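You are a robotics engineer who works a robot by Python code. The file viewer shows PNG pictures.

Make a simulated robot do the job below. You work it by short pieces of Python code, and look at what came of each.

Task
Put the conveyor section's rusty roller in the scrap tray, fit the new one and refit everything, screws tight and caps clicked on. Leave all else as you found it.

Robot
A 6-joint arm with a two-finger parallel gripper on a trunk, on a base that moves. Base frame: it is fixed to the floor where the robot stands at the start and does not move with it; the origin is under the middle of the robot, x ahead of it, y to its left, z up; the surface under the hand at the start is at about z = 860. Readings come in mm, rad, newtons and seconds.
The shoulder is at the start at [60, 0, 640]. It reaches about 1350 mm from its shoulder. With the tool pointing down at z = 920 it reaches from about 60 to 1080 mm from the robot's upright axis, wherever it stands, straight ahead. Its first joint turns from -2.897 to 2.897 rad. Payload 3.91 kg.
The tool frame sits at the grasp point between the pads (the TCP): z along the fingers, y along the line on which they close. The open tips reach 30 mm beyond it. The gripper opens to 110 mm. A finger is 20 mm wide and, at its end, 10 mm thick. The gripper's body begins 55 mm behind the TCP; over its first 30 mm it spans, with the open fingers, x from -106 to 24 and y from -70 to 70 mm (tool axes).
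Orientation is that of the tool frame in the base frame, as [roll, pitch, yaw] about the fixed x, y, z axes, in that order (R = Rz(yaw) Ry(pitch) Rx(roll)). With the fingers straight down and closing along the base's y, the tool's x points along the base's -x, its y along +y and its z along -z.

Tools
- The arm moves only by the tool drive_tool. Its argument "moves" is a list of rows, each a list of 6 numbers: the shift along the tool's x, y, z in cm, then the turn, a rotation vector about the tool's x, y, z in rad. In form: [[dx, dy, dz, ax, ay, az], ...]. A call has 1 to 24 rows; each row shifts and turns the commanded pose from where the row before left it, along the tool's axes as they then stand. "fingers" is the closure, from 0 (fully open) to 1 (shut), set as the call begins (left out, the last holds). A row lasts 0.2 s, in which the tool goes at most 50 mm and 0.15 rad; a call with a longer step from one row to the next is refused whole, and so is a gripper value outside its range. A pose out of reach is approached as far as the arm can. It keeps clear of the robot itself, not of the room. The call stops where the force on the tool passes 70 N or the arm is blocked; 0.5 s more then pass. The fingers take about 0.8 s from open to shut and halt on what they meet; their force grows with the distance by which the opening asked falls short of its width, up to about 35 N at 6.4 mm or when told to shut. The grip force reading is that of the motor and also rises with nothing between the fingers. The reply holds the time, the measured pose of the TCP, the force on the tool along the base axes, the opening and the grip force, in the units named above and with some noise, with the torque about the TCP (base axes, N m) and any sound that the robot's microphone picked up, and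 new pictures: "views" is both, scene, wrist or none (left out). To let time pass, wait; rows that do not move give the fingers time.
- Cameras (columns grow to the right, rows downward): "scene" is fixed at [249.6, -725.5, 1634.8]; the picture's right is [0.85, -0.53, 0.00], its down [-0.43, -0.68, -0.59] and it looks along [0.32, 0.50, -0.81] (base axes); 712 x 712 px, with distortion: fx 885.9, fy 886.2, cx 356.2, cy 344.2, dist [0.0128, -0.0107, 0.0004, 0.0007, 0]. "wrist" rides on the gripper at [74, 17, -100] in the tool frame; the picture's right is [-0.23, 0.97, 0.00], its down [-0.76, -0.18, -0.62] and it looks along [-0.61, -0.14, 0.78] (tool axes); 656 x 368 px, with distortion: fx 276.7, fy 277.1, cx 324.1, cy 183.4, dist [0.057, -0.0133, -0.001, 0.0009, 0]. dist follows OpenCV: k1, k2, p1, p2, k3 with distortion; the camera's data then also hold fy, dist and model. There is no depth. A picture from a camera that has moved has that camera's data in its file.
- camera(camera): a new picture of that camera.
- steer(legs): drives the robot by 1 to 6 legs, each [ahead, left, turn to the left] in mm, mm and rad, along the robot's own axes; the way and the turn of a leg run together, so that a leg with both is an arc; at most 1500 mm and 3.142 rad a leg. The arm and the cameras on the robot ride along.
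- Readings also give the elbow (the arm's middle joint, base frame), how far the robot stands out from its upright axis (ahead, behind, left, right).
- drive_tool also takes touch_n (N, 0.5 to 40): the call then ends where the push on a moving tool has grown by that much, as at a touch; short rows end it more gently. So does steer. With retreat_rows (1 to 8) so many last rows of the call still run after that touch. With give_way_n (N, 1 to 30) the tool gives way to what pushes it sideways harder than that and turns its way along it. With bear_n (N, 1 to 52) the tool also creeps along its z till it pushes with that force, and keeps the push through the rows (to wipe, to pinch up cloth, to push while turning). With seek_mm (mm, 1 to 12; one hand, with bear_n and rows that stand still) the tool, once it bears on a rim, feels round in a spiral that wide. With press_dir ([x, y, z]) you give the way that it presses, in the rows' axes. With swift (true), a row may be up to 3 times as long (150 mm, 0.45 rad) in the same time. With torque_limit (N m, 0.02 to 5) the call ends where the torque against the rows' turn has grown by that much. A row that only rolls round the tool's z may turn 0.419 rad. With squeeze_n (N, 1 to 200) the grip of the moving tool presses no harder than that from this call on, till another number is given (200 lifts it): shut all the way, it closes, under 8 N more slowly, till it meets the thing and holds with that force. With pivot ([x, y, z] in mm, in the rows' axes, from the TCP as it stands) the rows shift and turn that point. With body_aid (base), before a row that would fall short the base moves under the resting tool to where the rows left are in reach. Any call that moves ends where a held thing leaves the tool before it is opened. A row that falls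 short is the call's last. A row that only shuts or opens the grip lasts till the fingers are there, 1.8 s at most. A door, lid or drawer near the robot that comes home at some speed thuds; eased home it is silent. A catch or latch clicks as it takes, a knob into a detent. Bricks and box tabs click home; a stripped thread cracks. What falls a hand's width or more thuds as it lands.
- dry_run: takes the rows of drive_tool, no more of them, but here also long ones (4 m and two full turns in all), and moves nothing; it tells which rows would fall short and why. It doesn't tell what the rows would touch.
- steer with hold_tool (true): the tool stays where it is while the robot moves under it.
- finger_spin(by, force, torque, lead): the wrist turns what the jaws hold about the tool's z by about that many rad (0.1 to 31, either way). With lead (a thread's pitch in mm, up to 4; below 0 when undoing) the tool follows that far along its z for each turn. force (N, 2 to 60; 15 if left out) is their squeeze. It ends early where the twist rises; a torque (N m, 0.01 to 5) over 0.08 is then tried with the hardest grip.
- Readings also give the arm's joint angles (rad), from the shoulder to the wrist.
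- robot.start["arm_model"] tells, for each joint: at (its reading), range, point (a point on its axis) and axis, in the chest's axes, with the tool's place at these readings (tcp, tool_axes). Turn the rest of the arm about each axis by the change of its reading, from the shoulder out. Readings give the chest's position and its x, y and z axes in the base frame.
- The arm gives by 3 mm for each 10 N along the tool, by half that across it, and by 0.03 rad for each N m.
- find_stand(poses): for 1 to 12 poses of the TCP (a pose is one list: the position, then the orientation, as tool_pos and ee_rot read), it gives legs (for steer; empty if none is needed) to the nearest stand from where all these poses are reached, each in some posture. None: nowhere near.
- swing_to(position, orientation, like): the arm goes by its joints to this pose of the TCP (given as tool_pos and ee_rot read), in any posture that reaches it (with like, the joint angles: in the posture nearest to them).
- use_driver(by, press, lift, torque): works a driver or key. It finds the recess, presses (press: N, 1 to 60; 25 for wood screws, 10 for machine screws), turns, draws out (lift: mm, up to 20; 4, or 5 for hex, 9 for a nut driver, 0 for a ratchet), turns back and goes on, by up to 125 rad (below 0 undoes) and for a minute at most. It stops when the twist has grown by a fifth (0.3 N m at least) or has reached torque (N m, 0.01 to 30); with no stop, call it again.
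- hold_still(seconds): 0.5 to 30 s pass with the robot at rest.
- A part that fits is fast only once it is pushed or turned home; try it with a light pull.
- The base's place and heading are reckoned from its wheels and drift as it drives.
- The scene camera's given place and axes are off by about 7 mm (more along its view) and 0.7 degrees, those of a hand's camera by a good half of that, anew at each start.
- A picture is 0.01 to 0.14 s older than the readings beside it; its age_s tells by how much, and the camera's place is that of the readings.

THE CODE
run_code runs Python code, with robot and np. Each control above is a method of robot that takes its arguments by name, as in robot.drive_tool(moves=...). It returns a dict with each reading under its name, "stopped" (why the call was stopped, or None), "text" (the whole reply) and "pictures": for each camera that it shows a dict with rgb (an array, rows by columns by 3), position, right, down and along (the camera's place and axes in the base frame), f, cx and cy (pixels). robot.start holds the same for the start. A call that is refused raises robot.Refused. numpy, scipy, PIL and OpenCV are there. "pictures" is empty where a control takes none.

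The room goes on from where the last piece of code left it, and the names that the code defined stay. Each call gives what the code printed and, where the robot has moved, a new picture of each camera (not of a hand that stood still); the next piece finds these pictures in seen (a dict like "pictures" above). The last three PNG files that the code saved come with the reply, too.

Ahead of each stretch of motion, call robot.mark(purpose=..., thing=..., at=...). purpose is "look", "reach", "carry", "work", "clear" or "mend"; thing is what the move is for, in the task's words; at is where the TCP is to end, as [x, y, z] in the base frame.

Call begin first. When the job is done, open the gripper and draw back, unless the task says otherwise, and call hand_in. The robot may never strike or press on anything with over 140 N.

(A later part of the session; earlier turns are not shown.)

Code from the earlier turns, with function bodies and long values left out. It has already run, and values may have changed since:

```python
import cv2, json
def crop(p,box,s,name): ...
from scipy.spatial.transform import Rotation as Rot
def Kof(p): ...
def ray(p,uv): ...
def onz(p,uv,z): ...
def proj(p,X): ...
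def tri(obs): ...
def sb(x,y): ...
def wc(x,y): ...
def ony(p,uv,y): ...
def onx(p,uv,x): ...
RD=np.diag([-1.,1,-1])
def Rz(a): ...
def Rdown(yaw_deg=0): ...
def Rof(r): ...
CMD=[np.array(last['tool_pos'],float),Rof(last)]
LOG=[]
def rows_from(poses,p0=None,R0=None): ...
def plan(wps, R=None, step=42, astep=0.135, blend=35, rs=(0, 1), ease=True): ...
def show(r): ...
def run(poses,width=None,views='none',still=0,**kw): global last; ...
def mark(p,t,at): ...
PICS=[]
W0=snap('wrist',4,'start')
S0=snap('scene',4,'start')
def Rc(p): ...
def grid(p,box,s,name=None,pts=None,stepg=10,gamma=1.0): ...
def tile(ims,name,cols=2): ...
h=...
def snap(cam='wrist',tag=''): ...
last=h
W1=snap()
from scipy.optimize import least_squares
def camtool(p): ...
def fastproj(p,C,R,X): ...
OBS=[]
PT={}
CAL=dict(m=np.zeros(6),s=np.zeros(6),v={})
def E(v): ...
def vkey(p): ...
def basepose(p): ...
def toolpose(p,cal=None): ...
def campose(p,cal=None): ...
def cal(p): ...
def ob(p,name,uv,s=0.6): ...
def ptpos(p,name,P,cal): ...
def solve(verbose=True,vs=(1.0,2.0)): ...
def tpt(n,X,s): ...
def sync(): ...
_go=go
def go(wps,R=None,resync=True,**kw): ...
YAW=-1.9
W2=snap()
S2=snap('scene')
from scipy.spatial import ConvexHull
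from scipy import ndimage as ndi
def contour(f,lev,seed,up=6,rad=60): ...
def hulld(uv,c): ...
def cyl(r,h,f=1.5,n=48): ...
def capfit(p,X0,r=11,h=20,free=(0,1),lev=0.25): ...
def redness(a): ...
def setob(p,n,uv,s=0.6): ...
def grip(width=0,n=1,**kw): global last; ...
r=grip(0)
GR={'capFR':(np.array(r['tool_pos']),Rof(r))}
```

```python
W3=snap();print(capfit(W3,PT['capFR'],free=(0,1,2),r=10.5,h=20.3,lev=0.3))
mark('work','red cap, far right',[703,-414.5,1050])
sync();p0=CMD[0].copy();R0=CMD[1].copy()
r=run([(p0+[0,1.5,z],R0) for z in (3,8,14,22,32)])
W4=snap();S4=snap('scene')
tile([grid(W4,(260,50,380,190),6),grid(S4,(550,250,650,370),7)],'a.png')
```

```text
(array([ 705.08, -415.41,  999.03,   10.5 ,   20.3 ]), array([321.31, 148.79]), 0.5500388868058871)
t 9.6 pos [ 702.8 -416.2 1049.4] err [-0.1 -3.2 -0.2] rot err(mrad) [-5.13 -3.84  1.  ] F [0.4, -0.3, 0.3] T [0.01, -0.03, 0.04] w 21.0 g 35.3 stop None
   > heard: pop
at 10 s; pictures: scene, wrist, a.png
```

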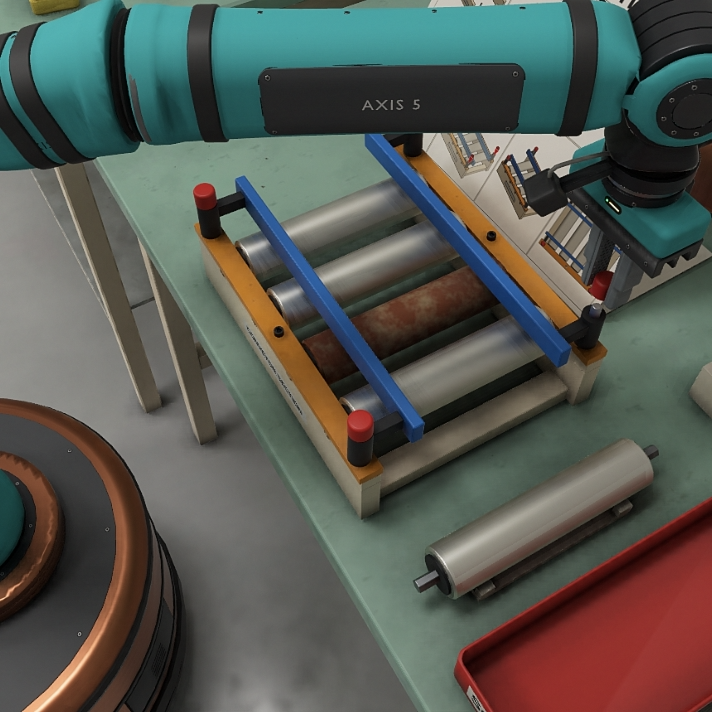

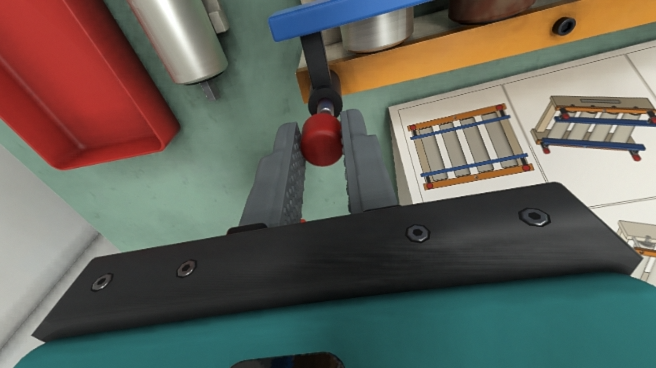

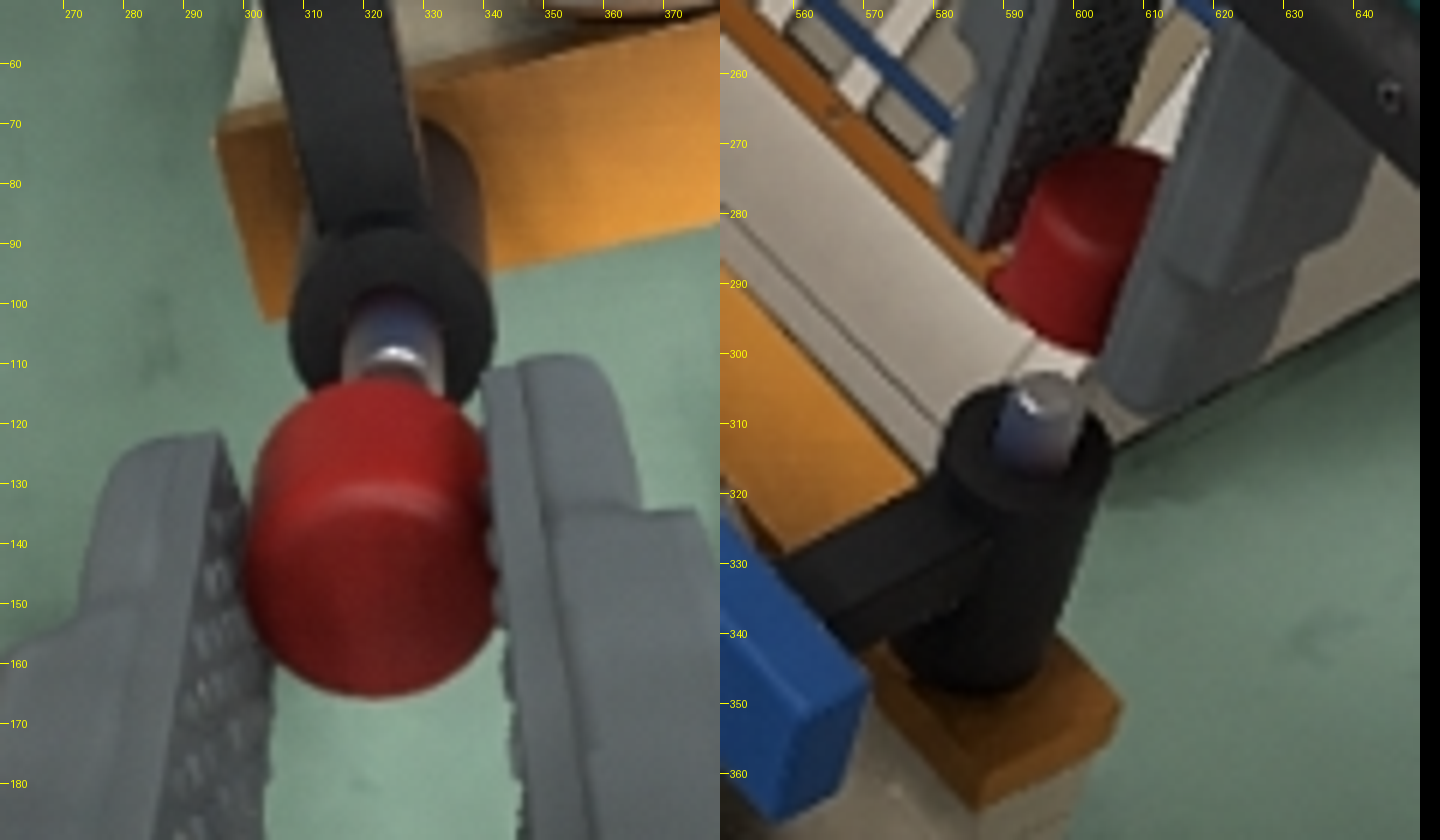

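```python
ORG=np.mean([PT[k] for k in('capFL','capFR','capNL','capNR')],0);YAW=-1.94
def uv(u,v,z):
    p=ORG+Rz(np.radians(YAW))@np.array([u,v,0.]);p[2]=z;return p
def touv(X):
    q=Rz(-np.radians(YAW))@(np.array(X,float)-ORG);q[2]=X[2];return q
SPOT={'capFR':(-135,452),'capFL':(-135,402),'capNR':(-135,322),'capNL':(-135,272)}
u,v=SPOT['capFR']
mark('carry','red cap, far right',uv(u,v,895))
r=go([uv(120,-130,1075),uv(-110,260,1060),uv(u,v,975),uv(u,v,908)],Rdown(YAW),blend=70,step=46)
W5=snap();S5=snap('scene')
print(r['joint angles'],r['elbow'])
```

```text
t 14.3 pos [470.  204.1 910.3] err [5.42 3.61 2.3 ] rot err(mrad) [-2.33  7.09 -7.72] F [0.1, 0.5, 0.5] T [-0.02, 0.02, 0.0] w 21.0 g 35.0 stop None
[-0.463, -0.216, 0.0, 2.077, 0.002, 1.285, 0.504] [-15.4, -35.1, 1228.0]
at 14 s; pictures: scene, wrist
```

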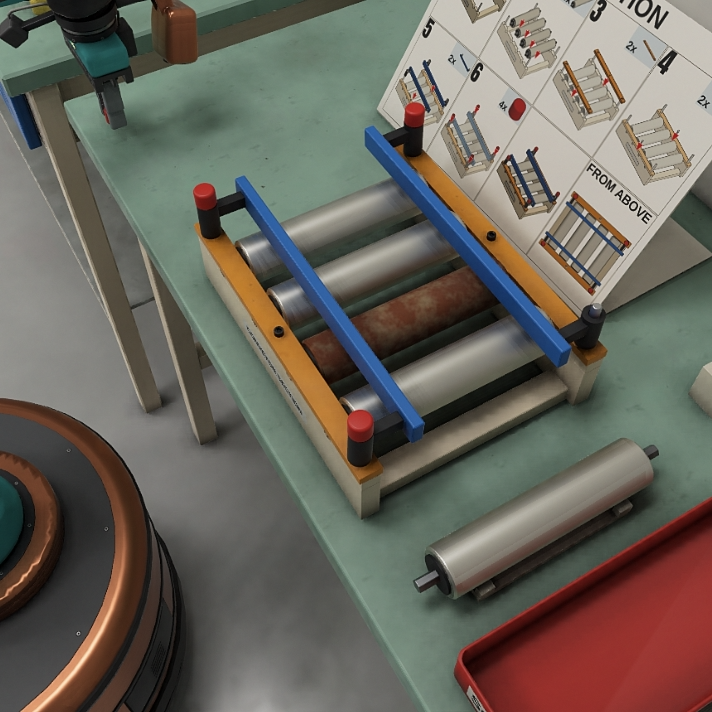

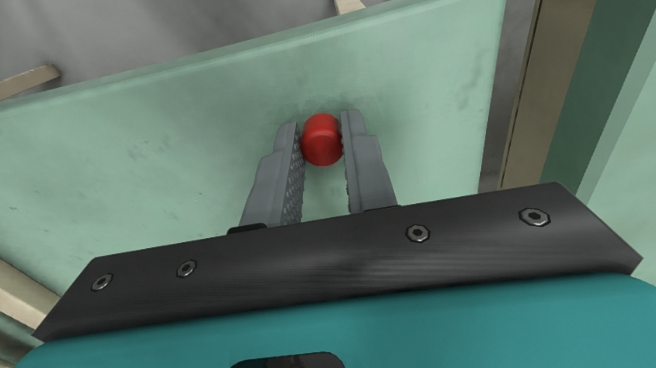

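```python
def PR(r): return np.array(r['tool_pos'],float),Rof(r)
segs=[(PR(robot.start),(np.array([700,-405,1170.]),Rdown(-2)),LOG[0]),
(PR(h),(np.array([704,-415.4,1052.]),Rdown(-1.9)),LOG[1]),
(PR(LOG[1]),(np.array([703.6,-414.8,1016.]),Rdown(-1.9)),LOG[2]),
(PR(LOG[3]),(p0+[0,1.5,32],R0),LOG[4]),
(PR(LOG[4]),(uv(-135,452,908),Rdown(YAW)),LOG[5])]
tc=[np.array(robot.start['tool_pos'],float),RD.copy()]
for (a,A),(b,B),rr in segs:
    tc=[tc[0]+tc[1]@A.T@(b-a),tc[1]@A.T@B]
    m,M=PR(rr);print(tc[0],'e',m-tc[0],Rot.from_matrix(M@tc[1].T).as_rotvec()*1000,rr['joint angles'],rr['chest axes'][2])
C5=cal(W5)
for q in [(507,1),(495,70),(479,190),(410,1),(200,55),(1,110)]: print(q,touv(onz(C5,q,860)))
```

```text
[ 700.11 -404.93 1170.  ] e [-1.21  1.23  3.5 ] [4.06 2.84 1.72] [0.565, 0.333, 0.0, 0.955, 0.003, 1.854, -0.532] [0.0038, -0.0018, 1.0]
[ 705.57 -417.06 1048.89] e [-1.17  3.76 -0.89] [ 5.45 -3.2   2.31] [0.572, 0.29, 0.0, 1.251, 0.003, 1.588, -0.539] [0.0038, -0.0019, 1.0]
[ 704.67 -418.73 1016.9 ] e [-0.77  1.63  0.4 ] [5.   0.82 2.87] [0.576, 0.29, 0.0, 1.307, -0.003, 1.543, -0.541] [0.0038, -0.0019, 1.0]
[ 704.68 -417.11 1048.9 ] e [-1.88  0.91  0.5 ] [-1.17 -3.98  3.88] [0.574, 0.29, 0.0, 1.246, -0.002, 1.595, -0.541] [0.0038, -0.0019, 1.0]
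[468.3  200.67 909.16] e [1.7  3.43 1.14] [-3.5   3.12 -3.83] [-0.463, -0.216, 0.0, 2.077, 0.002, 1.285, 0.504] [0.0018, 0.0004, 1.0]
(507, 1) [-163.01  548.02  860.  ]
(495, 70) [-133.36  547.39  860.  ]
(479, 190) [-51.84 547.94 860.  ]
(410, 1) [-173.75  506.73  860.  ]
(200, 55) [-175.35  403.81  860.  ]
(1, 110) [-172.68  283.63  860.  ]
at 14 s; pictures: none, as the robot has not moved
```

```python
CMD[0]=tc[0]+np.array([-0.5,2.0,0.8]);CMD[1]=tc[1].copy()
HIST=[]
def run(poses,width=None,views='none',still=0,**kw):
    global last
    poses=list(poses)+[poses[-1] if poses else (CMD[0].copy(),CMD[1].copy())]*still
    while poses:
        ch,poses=poses[:24],poses[24:]
        a=dict(moves=rows_from(ch),**kw)
        if width is not None: a['fingers']=float(np.clip(1-width/110,0,1))
        r=robot.drive_tool(**a); last=r; LOG.append(r)
        CMD[0],CMD[1]=ch[-1][0].copy(),ch[-1][1].copy()
        if r['stopped'] or 'bear_n' in kw or 'give_way_n' in kw:
            CMD[0]=np.array(r['tool_pos'],float)
            if 'give_way_n' in kw or (r['stopped'] and np.linalg.norm(Rot.from_matrix(Rof(r)@CMD[1].T).as_rotvec())>0.02): CMD[1]=Rof(r)
        HIST.append((CMD[0].copy(),CMD[1].copy(),r))
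        if r['stopped']: break
    show(r); return r
def go(wps,R=None,rel=False,**kw):
    if rel:
        m,M=PR(last);wps=[np.array(w,float)+CMD[0]-m for w in wps]
        if R is not None: R=R@M.T@CMD[1]
    return _go(wps,R,**kw)
def dz(steps,lat=(0,0),**kw):
    p=CMD[0].copy();R=CMD[1].copy();c=np.cumsum(steps)
    return run([(p+[lat[0],lat[1],z],R) for z in c],**kw)
r=dz([-4,-4,-2.5]+[-1]*10,touch_n=3)
```

```text
t 17.6 pos [468.9 202.6 891.7] err [0. 0. 0.] rot err(mrad) [-4.5   3.16 -3.83] F [0.5, -0.6, 0.8] T [-0.03, -0.02, -0.01] w 21.0 g 35.1 stop stopped in row 13: the force on the tool changed by as much as was asked; the commanded pose now lies on the row's line, as far along as the tool got
   > stopped in row 13: the force on the tool changed by as much as was asked; the commanded pose now lies on the row's line, as far along as the tool got
at 18 s; pictures: scene, wrist
```

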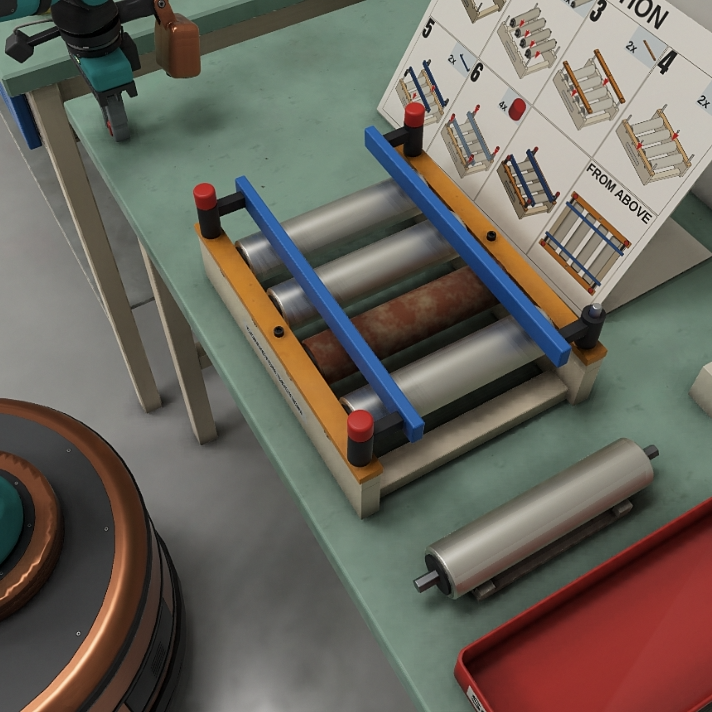

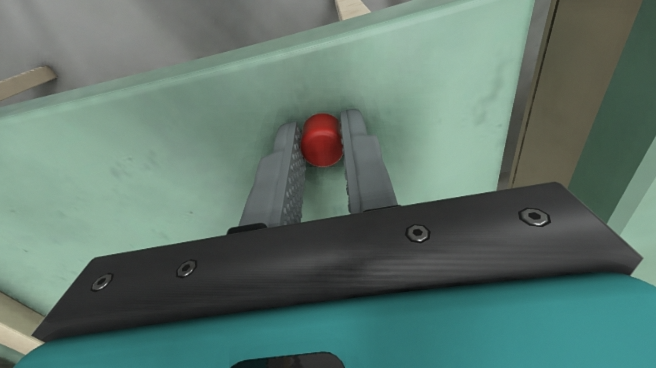

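```python
import re
CMD[0][:2]=HIST and (tc[0]+np.array([-0.5,2.0,0.8]))[:2]
def run(poses,width=None,views='none',still=0,**kw):
    global last
    poses=list(poses)+[poses[-1] if poses else (CMD[0].copy(),CMD[1].copy())]*still
    while poses:
        ch,poses=poses[:24],poses[24:]
        a=dict(moves=rows_from(ch),**kw)
        if width is not None: a['fingers']=float(np.clip(1-width/110,0,1))
        st=(CMD[0].copy(),CMD[1].copy())
        r=robot.drive_tool(**a); last=r; LOG.append(r)
        CMD[0],CMD[1]=ch[-1][0].copy(),ch[-1][1].copy()
        m,M=PR(r)
        if r['stopped']:
            g=re.search(r'row (\d+)',r['stopped']);k=int(g.group(1))-1 if g else len(ch)-1;k=min(k,len(ch)-1)
            A=st if k==0 else ch[k-1];B=ch[k];d=B[0]-A[0]
            if "on the row's line" in r['stopped'] and np.linalg.norm(d)>1e-6:
                d=d/np.linalg.norm(d);CMD[0]=A[0]+d*((m-A[0])@d);CMD[1]=B[1].copy()
            else: CMD[0]=m;CMD[1]=B[1].copy()
            if np.linalg.norm(Rot.from_matrix(M@CMD[1].T).as_rotvec())>0.02: CMD[1]=M
        elif 'give_way_n' in kw or 'seek_mm' in kw: CMD[0]=m
        elif 'bear_n' in kw: CMD[0][2]=m[2]-0.3*r['ft_force'][2]
        HIST.append((CMD[0].copy(),CMD[1].copy(),r))
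        if r['stopped']: break
    show(r); return r
def show(r):
    Rm=Rof(r); e=Rot.from_matrix(Rm@CMD[1].T).as_rotvec()
    print('t',r['clock'],'pos',np.array(r['tool_pos']),'uv',touv(r['tool_pos'])[:2],'err',np.array(r['tool_pos'])-CMD[0],'rot',np.round(e*1000,1),'F',r['ft_force'],'T',r['torque'],'w',r['gripper_width'],'g',r['grip_force'])
    known=('clock','tool_pos','ee_rot','ft_force','torque:','gripper_width','grip_force','joint','elbow','robot x','stands','chest')
    for l in r['text'].split('\n'):
        if not l.startswith(known): print('   >',l)
PUT={'capFR':PR(last)}
W6=snap()
mark('clear','red cap, far right',CMD[0]+[0,0,40])
grip(38)
W7=snap()
mark('reach','red cap, far left',[714.4,-105.8,1016])
c=PT['capFL']
r=go([CMD[0]+[0,0,70],[680,-50,1085],[c[0],c[1],1075],[c[0],c[1],1045]],Rdown(YAW),blend=50,step=46)
W8=snap()
print(capfit(W7,[469,202.6,876],free=(0,1,2),r=10.5,h=20.5,lev=0.3))
print(capfit(W8,PT['capFL'],free=(0,1),r=10.5,h=20.5,lev=0.3),capfit(W8,PT['capFL'],free=(0,1,2),r=10.5,h=20.5,lev=0.3))
```

```text
t 18.2 pos [469.3 202.1 891.6] uv [-130.34  453.77] err [ 1.5  -0.57 -0.1 ] rot [-4.5  3.2 -3.8] F [-0.7, -0.4, -0.3] T [-0.04, 0.01, -0.02] w 38.0 g 0.0
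   > mean force: [0.08, -0.08, 0.18]
t 21.7 pos [ 711.9 -106.3 1042.7] uv [122.56 153.75] err [-2.46 -0.52 -2.3 ] rot [1.6 0.9 1.3] F [0.8, 0.1, -0.1] T [0.03, 0.0, 0.01] w 38.0 g 0.0
(array([473.44, 200.77, 870.87,  10.5 ,  20.5 ]), array([321.75, 150.12]), 0.7766150784672589)
(array([ 714.88, -105.72, 1002.17,   10.5 ,   20.5 ]), array([324.37, 128.75]), 0.3009415233476129) (array([ 715.85, -105.99,  999.97,   10.5 ,   20.5 ]), array([324.34, 128.56]), 0.2965336617088352)
at 22 s; pictures: scene, wrist
```

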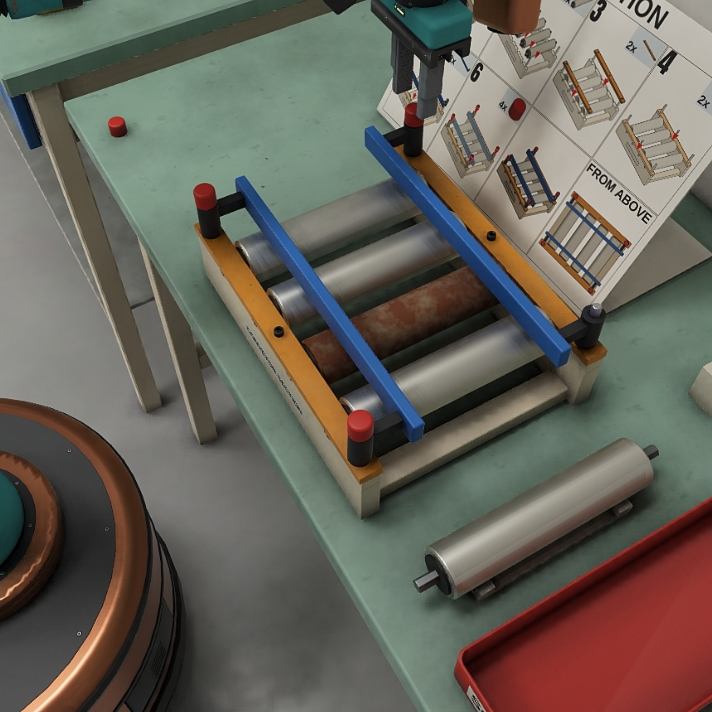

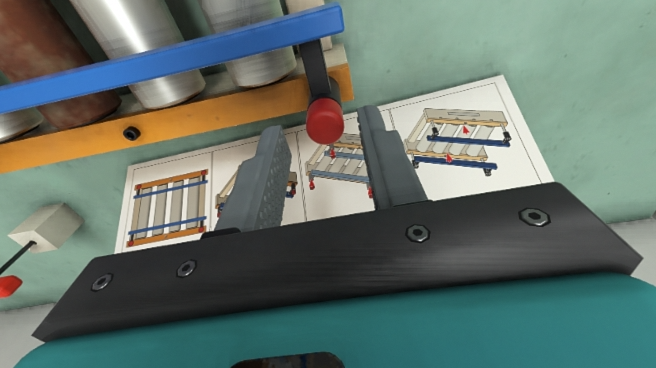

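```python
NM={'capFR':'red cap, far right','capFL':'red cap, far left','capNR':'red cap, near right','capNL':'red cap, near left'}
def cap_off(n,W):
    b,q,sd=capfit(W,PT[n],free=(0,1),r=10.5,h=20.5,lev=0.3);print('cap at',b,sd)
    assert sd<0.6 and np.linalg.norm(b[:2]-PT[n][:2])<4
    setob(W,n,q,0.4)
    go([[b[0],b[1],1017]],Rdown(YAW),rel=True,step=16)
    r=grip(0);GR[n]=PR(r);snap(tag=n+' gripped')
    assert 19<r['gripper_width']<23
    mark('work',NM[n],CMD[0]+[0,0,32])
    r=dz([3,5,6,8,10]);snap(tag=n+' pulled')
    assert 19<r['gripper_width']<23 and abs(r['ft_force'][2])<3
def cap_down(n,via):
    u,v=SPOT[n];z=891.7+GR[n][0][2]-1017.6
    mark('carry',NM[n],uv(u,v,z))
    go(via+[uv(u,v,975),uv(u,v,z+7)],Rdown(YAW),blend=60,step=46)
    r=dz([-2.5,-2]+[-1]*8,touch_n=2.5);PUT[n]=PR(r)
    assert r['stopped']
    mark('clear',NM[n],CMD[0]+[0,0,40]);grip(38);snap(tag=n+' put')
cap_off('capFL',W8)
cap_down('capFL',[uv(120,165,1068),uv(-100,350,1040)])
c=PT['capNR'];mark('reach',NM['capNR'],[c[0],c[1],1017])
r=go([CMD[0]+[0,0,110],uv(-125,220,1075),[c[0],c[1],1075],[c[0],c[1],1045]],Rdown(YAW),blend=50,step=46)
W9=snap()
print(capfit(W9,PT['capNR'],free=(0,1),r=10.5,h=20.5,lev=0.3))
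```

```text
cap at [ 714.88 -105.72 1002.17   10.5    20.5 ] 0.3009415233476129
t 22.6 pos [ 715.8 -103.8 1019.6] uv [126.37 156.39] err [-1.53  1.4   0.3 ] rot [ 0.9 -3.   3.5] F [0.2, 0.4, 0.9] T [-0.01, 0.0, 0.0] w 38.0 g 0.0
t 23.1 pos [ 716.3 -105.6 1018.9] uv [126.93 154.6 ] err [-1.03 -0.4  -0.4 ] rot [ 0.9 -3.   3.5] F [-0.3, -3.7, -0.5] T [-0.01, 0.01, 0.0] w 21.1 g 35.5
   > mean force: [-0.65, -1.06, 0.24]
t 24.6 pos [ 716.7 -104.  1051.2] uv [127.28 156.22] err [-0.63  1.2  -0.1 ] rot [ 0.9 -3.   3.5] F [0.6, -1.0, -0.3] T [0.03, 0.0, 0.01] w 20.9 g 35.4
   > heard: pop
t 27.8 pos [462.9 151.9 899.4] uv [-135.04  403.38] err [ 0.01  1.38 -0.6 ] rot [-0.7 -4.   2.3] F [1.1, -0.1, -0.2] T [0.01, 0.02, -0.01] w 20.9 g 35.4
t 29.5 pos [461.8 149.1 893. ] uv [-136.04  400.54] err [-1.09 -1.42  0.  ] rot [-0.7 -4.   2.3] F [0.3, 0.0, 0.4] T [0.01, 0.0, 0.02] w 20.9 g 34.6
   > stopped in row 6: the force on the tool changed by as much as was asked; the commanded pose now lies on the row's line, as far along as the tool got
t 30.1 pos [461.9 150.4 893.4] uv [-135.99  401.84] err [-0.99 -0.12  0.4 ] rot [-0.7 -2.   2.3] F [-0.6, -0.4, -0.3] T [0.02, -0.02, -0.02] w 37.9 g 0.1
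   > mean force: [0.24, 0.27, 0.25]
t 34.5 pos [ 456.  -410.3 1045. ] uv [-122.9  -158.73] err [ 1.87 -4.4   0.  ] rot [-0.7 -2.   2.3] F [-0.1, 0.3, 0.1] T [0.01, 0.0, 0.02] w 37.9 g 0.1
(array([ 454.98, -406.97, 1002.11,   10.5 ,   20.5 ]), array([327.42, 119.  ]), 0.4246156263457118)
at 35 s; pictures: scene, wrist
```

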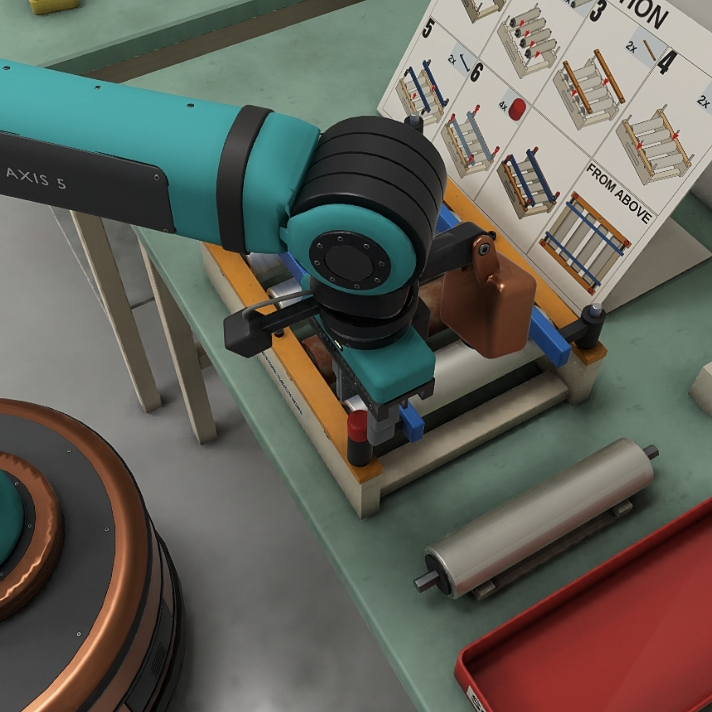

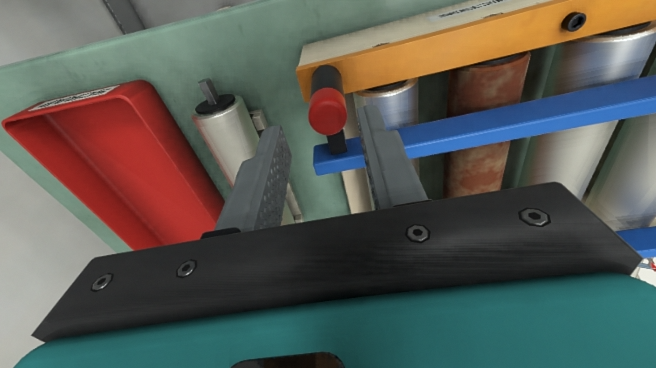

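```python
def cap_off(n,W):
    b,q,sd=capfit(W,PT[n],free=(0,1),r=10.5,h=20.5,lev=0.3);print('cap at',b,sd,'in tool',W['tR'].T@(b[:3]-W['tp']))
    assert sd<0.6 and np.linalg.norm(b[:2]-PT[n][:2])<4
    setob(W,n,q,0.4)
    go([[b[0],b[1],1017]],Rdown(YAW),rel=True,step=16)
    w=snap(tag=n+' around');b,q,sd=capfit(w,PT[n],free=(0,1),r=10.5,h=20.5,lev=0.3);print('cap at',b,sd,'in tool',w['tR'].T@(b[:3]-w['tp']))
    r=grip(0);GR[n]=PR(r);snap(tag=n+' gripped')
    assert 19<r['gripper_width']<23
    mark('work',NM[n],CMD[0]+[0,0,32])
    r=dz([3,5,6,8,10]);snap(tag=n+' pulled')
    assert 19<r['gripper_width']<23 and abs(r['ft_force'][2])<3
cap_off('capNR',W9)
cap_down('capNR',[uv(-125,-140,1072),uv(-130,230,1072)])
c=PT['capNL'];mark('reach',NM['capNL'],[c[0],c[1],1017])
r=go([CMD[0]+[0,0,150],[c[0],c[1],1070],[c[0],c[1],1045]],Rdown(YAW),blend=50,step=46)
W10=snap()
print(capfit(W10,PT['capNL'],free=(0,1),r=10.5,h=20.5,lev=0.3))
```

```text
cap at [ 454.98 -406.97 1002.11   10.5    20.5 ] 0.4246156263457118 in tool [ 1.21  3.32 42.88]
t 35.4 pos [ 453.4 -404.9 1017.3] uv [-125.68 -153.43] err [ 0.29 -2.32  0.3 ] rot [-0.1 -4.   4.5] F [0.4, 0.5, 0.5] T [0.0, -0.02, 0.03] w 37.9 g 0.0
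cap at [ 454.19 -406.09 1002.11   10.5    20.5 ] 0.5428730160593186 in tool [-0.8  -1.17 15.19]
t 35.9 pos [ 453.2 -406.1 1016.9] uv [-125.84 -154.63] err [ 0.09 -3.52 -0.1 ] rot [-0.1 -4.   4.5] F [1.1, -4.0, -0.6] T [-0.01, -0.02, 0.02] w 21.0 g 34.7
   > mean force: [0.27, -2.09, 0.16]
t 37.4 pos [ 452.4 -401.7 1049.5] uv [-126.79 -150.26] err [-0.71  0.88  0.5 ] rot [-0.1 -4.   4.5] F [0.0, 0.3, -0.5] T [0.0, 0.01, 0.0] w 20.9 g 35.4
   > heard: pop
t 41.5 pos [459.2  71.6 898.5] uv [-136.02  323.  ] err [-0.98  1.03  0.5 ] rot [ 0.5 -2.   2.3] F [0.4, -0.1, -0.3] T [0.0, 0.03, -0.01] w 20.9 g 35.1
t 43.4 pos [459.9  69.9 891.6] uv [-135.26  321.32] err [-0.28 -0.67  0.  ] rot [-0.7 -2.   2.3] F [0.7, -0.5, 1.2] T [0.01, -0.01, 0.0] w 20.9 g 35.2
   > stopped in row 7: the force on the tool changed by as much as was asked; the commanded pose now lies on the row's line, as far along as the tool got
t 44.0 pos [459.   69.2 891. ] uv [-136.14  320.59] err [-1.18 -1.37 -0.6 ] rot [-1.6  0.1  0.3] F [0.0, 0.6, 0.0] T [-0.01, 0.01, 0.02] w 37.7 g 0.1
   > mean force: [-0.04, 0.01, 0.21]
t 46.3 pos [ 460.7  -98.2 1043.9] uv [-128.77  153.35] err [-3.95 -1.64 -1.1 ] rot [ 0.6 -0.   0.3] F [0.1, -0.4, 0.6] T [0.01, 0.0, 0.0] w 37.7 g 0.1
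(array([ 465.65,  -96.7 , 1002.11,   10.5 ,   20.5 ]), array([326.89, 130.32]), 0.37926558376391556)
at 46 s; pictures: scene, wrist
```

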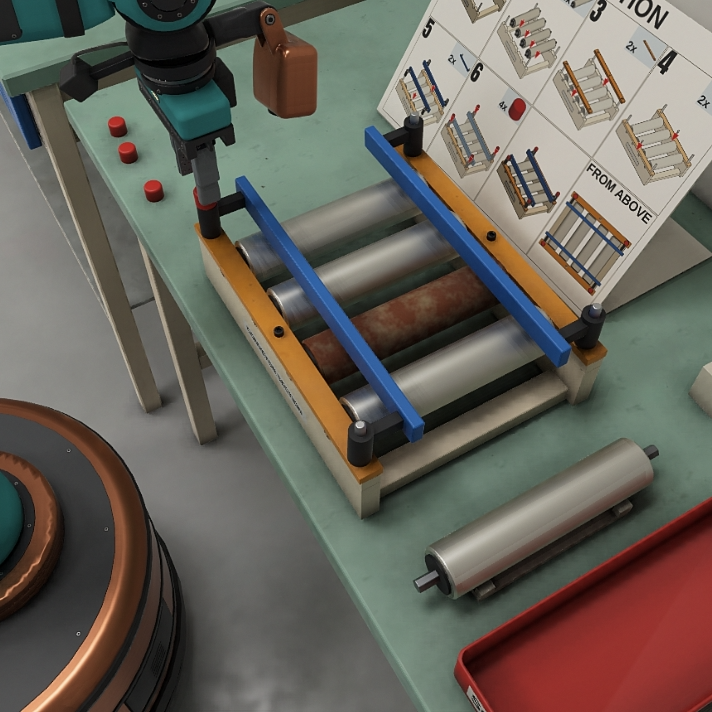

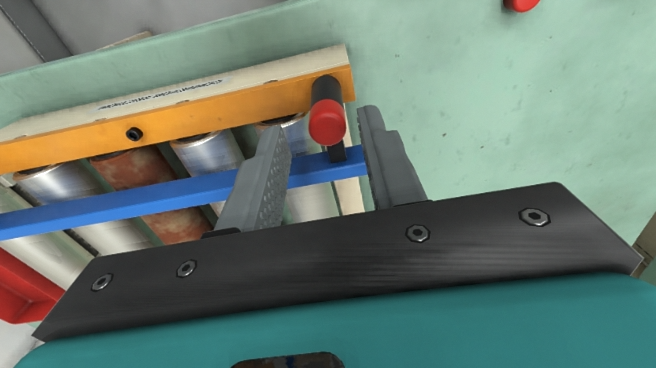

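```python
cap_off('capNL',W10)
cap_down('capNL',[uv(-127,160,1062),uv(-135,262,1055)])
mark('reach','near blue rail',uv(-79,0,990))
r=go([CMD[0]+[0,0,150],uv(-110,160,1085),uv(-79,0,1075),uv(-79,0,1035)],Rdown(YAW+90),blend=50,step=46,rs=(0.25,0.95),astep=0.145,width=38)
W11=snap();S11=snap('scene')
for c,Rr,rr in HIST: print(np.array(rr['tool_pos'])-c,np.round(Rot.from_matrix(Rof(rr)@Rr.T).as_rotvec()*1000,1),rr['joint angles'])
```

```text
cap at [ 465.65  -96.7  1002.11   10.5    20.5 ] 0.37926558376391556 in tool [-4.9   1.64 41.79]
t 47.2 pos [ 465.4  -96.8 1018.9] uv [-124.12  154.9 ] err [-4.2  -1.74  0.8 ] rot [-1.   0.   0.5] F [-0.3, -0.3, -0.2] T [0.02, -0.02, -0.01] w 37.7 g 0.1
cap at [ 464.38  -97.46 1002.11   10.5    20.5 ] 0.5707437388823597 in tool [ 0.99 -0.67 16.79]
t 47.7 pos [ 465.3  -97.1 1018.8] uv [-124.21  154.6 ] err [-4.3  -2.04  0.7 ] rot [ 1.2 -0.   0.5] F [-0.6, -2.6, 0.2] T [-0.01, 0.0, -0.01] w 20.8 g 35.0
   > mean force: [-0.21, -1.48, 0.27]
t 49.4 pos [ 469.4  -96.3 1049.8] uv [-120.14  155.54] err [-0.2  -1.24 -0.3 ] rot [-1.   1.   0.5] F [1.0, 0.2, -0.2] T [-0.02, -0.02, 0.02] w 20.8 g 35.5
   > heard: pop
t 51.3 pos [459.3  20.4 901.5] uv [-134.18  271.83] err [ 0.81 -0.2   1.6 ] rot [-1.6  0.1  0.3] F [0.9, -0.4, 0.6] T [-0.03, 0.02, -0.04] w 20.8 g 35.6
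t 53.1 pos [457.6  20.9 892.2] uv [-135.9   272.27] err [-0.89  0.3   0.  ] rot [-1.6  1.1  0.3] F [-0.8, -0.7, 0.7] T [0.0, 0.05, 0.03] w 20.8 g 34.4
   > stopped in row 7: the force on the tool changed by as much as was asked; the commanded pose now lies on the row's line, as far along as the tool got
t 53.7 pos [457.5  21.  892.2] uv [-136.    272.37] err [-0.99  0.4   0.  ] rot [-1.6  1.1  0.3] F [0.0, 0.5, 0.3] T [0.0, -0.01, 0.02] w 38.1 g 0.1
   > mean force: [0.24, -0.29, -0.09]
t 58.3 pos [ 507.1 -252.2 1036.9] uv [-77.18   1.01] err [1.85 0.94 1.9 ] rot [-3.   0.5  1.7] F [0.0, -0.9, -0.5] T [-0.01, -0.02, 0.01] w 38.1 g 0.2
[0. 0. 0.] [-4.5  3.2 -3.8] [-0.463, -0.209, 0.0, 2.107, 0.002, 1.246, 0.503]
[-2.46 -0.52 -2.3 ] [1.6 0.9 1.3] [0.162, 0.105, 0.0, 1.503, 0.002, 1.532, -0.129]
[-1.53  1.4   0.3 ] [ 0.9 -3.   3.5] [0.157, 0.108, 0.0, 1.543, -0.002, 1.484, -0.124]
[-0.63  1.2  -0.1 ] [ 0.9 -3.   3.5] [0.155, 0.11, 0.0, 1.48, -0.002, 1.545, -0.122]
[ 0.01  1.38 -0.6 ] [-0.7 -4.   2.3] [-0.361, -0.262, 0.0, 2.136, -0.003, 1.264, 0.394]
[-1.09 -1.42  0.  ] [-0.7 -4.   2.3] [-0.36, -0.26, 0.0, 2.147, -0.003, 1.251, 0.393]
[ 1.87 -4.4   0.  ] [-0.7 -2.   2.3] [0.805, -0.051, 0.0, 1.674, 0.002, 1.513, -0.771]
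[ 0.29 -2.32  0.3 ] [-0.1 -4.   4.5] [0.801, -0.058, 0.0, 1.731, 0.002, 1.463, -0.768]
[-0.71  0.88  0.5 ] [-0.1 -4.   4.5] [0.801, -0.061, 0.0, 1.676, 0.002, 1.524, -0.768]
[-0.98  1.03  0.5 ] [ 0.5 -2.   2.3] [-0.178, -0.305, 0.0, 2.169, -0.002, 1.276, 0.211]
[-0.28 -0.67  0.  ] [-0.7 -2.   2.3] [-0.175, -0.3, 0.0, 2.182, -0.002, 1.258, 0.209]
[-3.95 -1.64 -1.1 ] [ 0.6 -0.   0.3] [0.241, -0.311, 0.0, 1.909, 0.002, 1.543, -0.208]
[-4.2  -1.74  0.8 ] [-1.   0.   0.5] [0.232, -0.304, 0.0, 1.948, 0.0, 1.496, -0.199]
[-0.2  -1.24 -0.3 ] [-1.   1.   0.5] [0.23, -0.297, 0.0, 1.887, -0.002, 1.552, -0.197]
[ 0.81 -0.2   1.6 ] [-1.6  0.1  0.3] [-0.052, -0.316, 0.0, 2.173, -0.002, 1.283, 0.086]
[-0.89  0.3   0.  ] [-1.6  1.1  0.3] [-0.052, -0.316, 0.0, 2.189, -0.002, 1.267, 0.086]
[1.85 0.94 1.9 ] [-3.   0.5  1.7] [0.515, -0.143, 0.0, 1.78, 0.0, 1.501, -2.051]
at 58 s; pictures: scene, wrist
```

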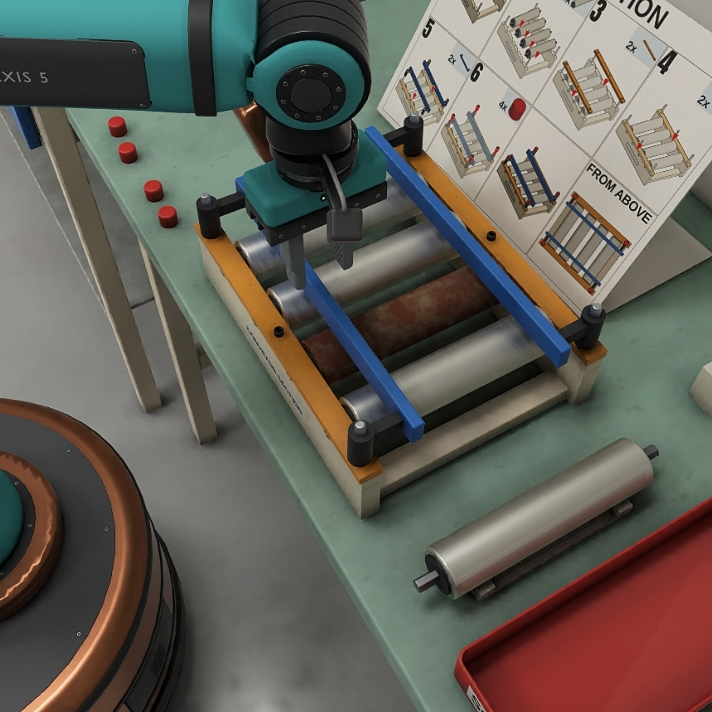

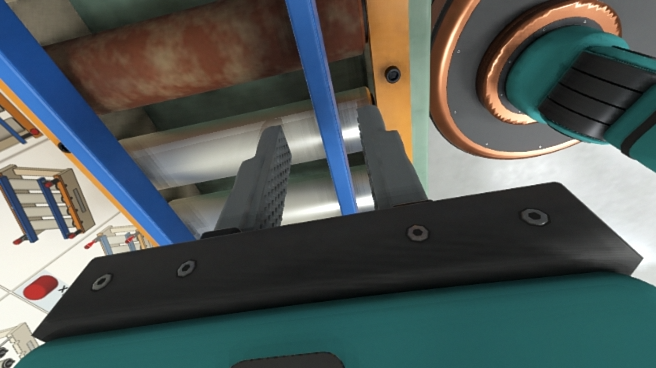

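```python
def shapefit(p,X0,shape,field,levf,free=(0,1),rad=30,seedoff=(0,0,-2),par=()):
    C,R=campose(p);seed=fastproj(p,C,R,np.array(X0)+seedoff)[0]
    c=contour(field,levf,seed,rad=rad)
    if c is None: return None,None,9
    b=np.r_[X0,par].astype(float);free=list(free)
    def f(x):
        q=b.copy();q[free]=x+b[free]
        return hulld(fastproj(p,C,R,q[:3]+shape(*q[3:])),c)
    s=least_squares(f,np.zeros(len(free)),loss='soft_l1',f_scale=0.4,x_scale=1.0,diff_step=None);b[free]+=s.x
    return b,fastproj(p,C,R,b[:3])[0],round(float(np.std(s.fun)),2)
def screwfit(p,X0,free=(0,1),r=5,h=6):
    a=p['rgb'].astype(float);C,R=campose(p);s=fastproj(p,C,R,np.array(X0))[0].astype(int)
    f=a[...,0]-0.7*a[...,2]
    bg=np.percentile(f[max(s[1]-10,0):s[1]+11,max(s[0]-10,0):s[0]+11],65)
    return shapefit(p,X0,lambda r,h:cyl(r,h,0.5),-f,-(bg*0.5+5),free,par=(r,h))
PT['scrN']=uv(-125,0,946.4)
for p,n in [(S0,'scrF'),(S0,'scrN'),(W0,'scrF'),(W1,'scrF'),(W2,'scrF'),(W3,'scrF'),(W4,'scrF'),(W8,'scrF'),(W9,'scrN'),(W10,'scrN'),(W11,'scrN')]:
    b,q,sd=screwfit(p,PT[n],free=(0,1,3,4));print(p['id'],n,b,touv(b[:3]) if b is not None else 0,q,sd)
print([(p['id'],p['cam'][0],p['tag']) for p in PICS])
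tile([grid(W11,(360,40,430,110),10),grid(W11,(260,0,380,220),3.2),grid(W10,(300,30,370,100),10),grid(W9,(280,30,350,100),10)],'a.png')
tile([grid(W8,(300,0,370,70),10),grid(W9,(300,125,370,195),10),grid(W10,(310,125,380,195),10),grid(S0,(245,295,315,365),10)],'b.png')
```

```text
1 scrF [ 709.02 -260.2   946.38    4.75    5.77] [124.9   -0.16 946.38] [491.1  233.92] 0.1
1 scrN [ 459.56 -250.99  946.4     4.84    5.35] [-124.74    0.6   946.4 ] [278.39 329.63] 0.09
0 scrF [ 708.63 -260.8   946.38    4.14    5.55] [124.52  -0.76 946.38] [282.62 187.59] 0.07
2 scrF [ 709.15 -260.28  946.38    4.81    4.86] [125.03  -0.23 946.38] [463.73  13.54] 0.08
4 scrF [ 709.55 -260.12  946.38    4.22    5.58] [125.42  -0.06 946.38] [564.34  23.72] 0.21
6 scrF [ 709.36 -259.45  946.38    3.77    0.34] [125.21   0.6  946.38] [604.38  38.29] 0.4
7 scrF [ 709.01 -261.21  946.38    4.48    5.68] [124.91  -1.16 946.38] [566.41  26.68] 0.15
13 scrF [ 709.66 -260.84  946.38    4.61    5.83] [125.55  -0.77 946.38] [129.19 134.82] 0.08
17 scrN [ 460.11 -252.03  946.4     4.29    5.66] [-124.15   -0.42  946.4 ] [576.45  22.26] 0.28
22 scrN [ 459.95 -252.3   946.4     4.67    5.5 ] [-124.3    -0.69  946.4 ] [132.15 135.57] 0.09
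27 scrN [ 459.28 -250.21  946.4     4.54    5.77] [-125.05    1.38  946.4 ] [392.79  75.49] 0.15
[(0, 'w', 'start'), (1, 's', 'start'), (2, 'w', ''), (3, 's', ''), (4, 'w', ''), (5, 's', ''), (6, 'w', ''), (7, 'w', ''), (8, 's', ''), (9, 'w', ''), (10, 's', ''), (11, 'w', ''), (12, 'w', ''), (13, 'w', ''), (14, 'w', 'capFL gripped'), (15, 'w', 'capFL pulled'), (16, 'w', 'capFL put'), (17, 'w', ''), (18, 'w', 'capNR around'), (19, 'w', 'capNR gripped'), (20, 'w', 'capNR pulled'), (21, 'w', 'capNR put'), (22, 'w', ''), (23, 'w', 'capNL around'), (24, 'w', 'capNL gripped'), (25, 'w', 'capNL pulled'), (26, 'w', 'capNL put'), (27, 'w', ''), (28, 's', '')]
at 58 s; pictures: a.png, b.png
```

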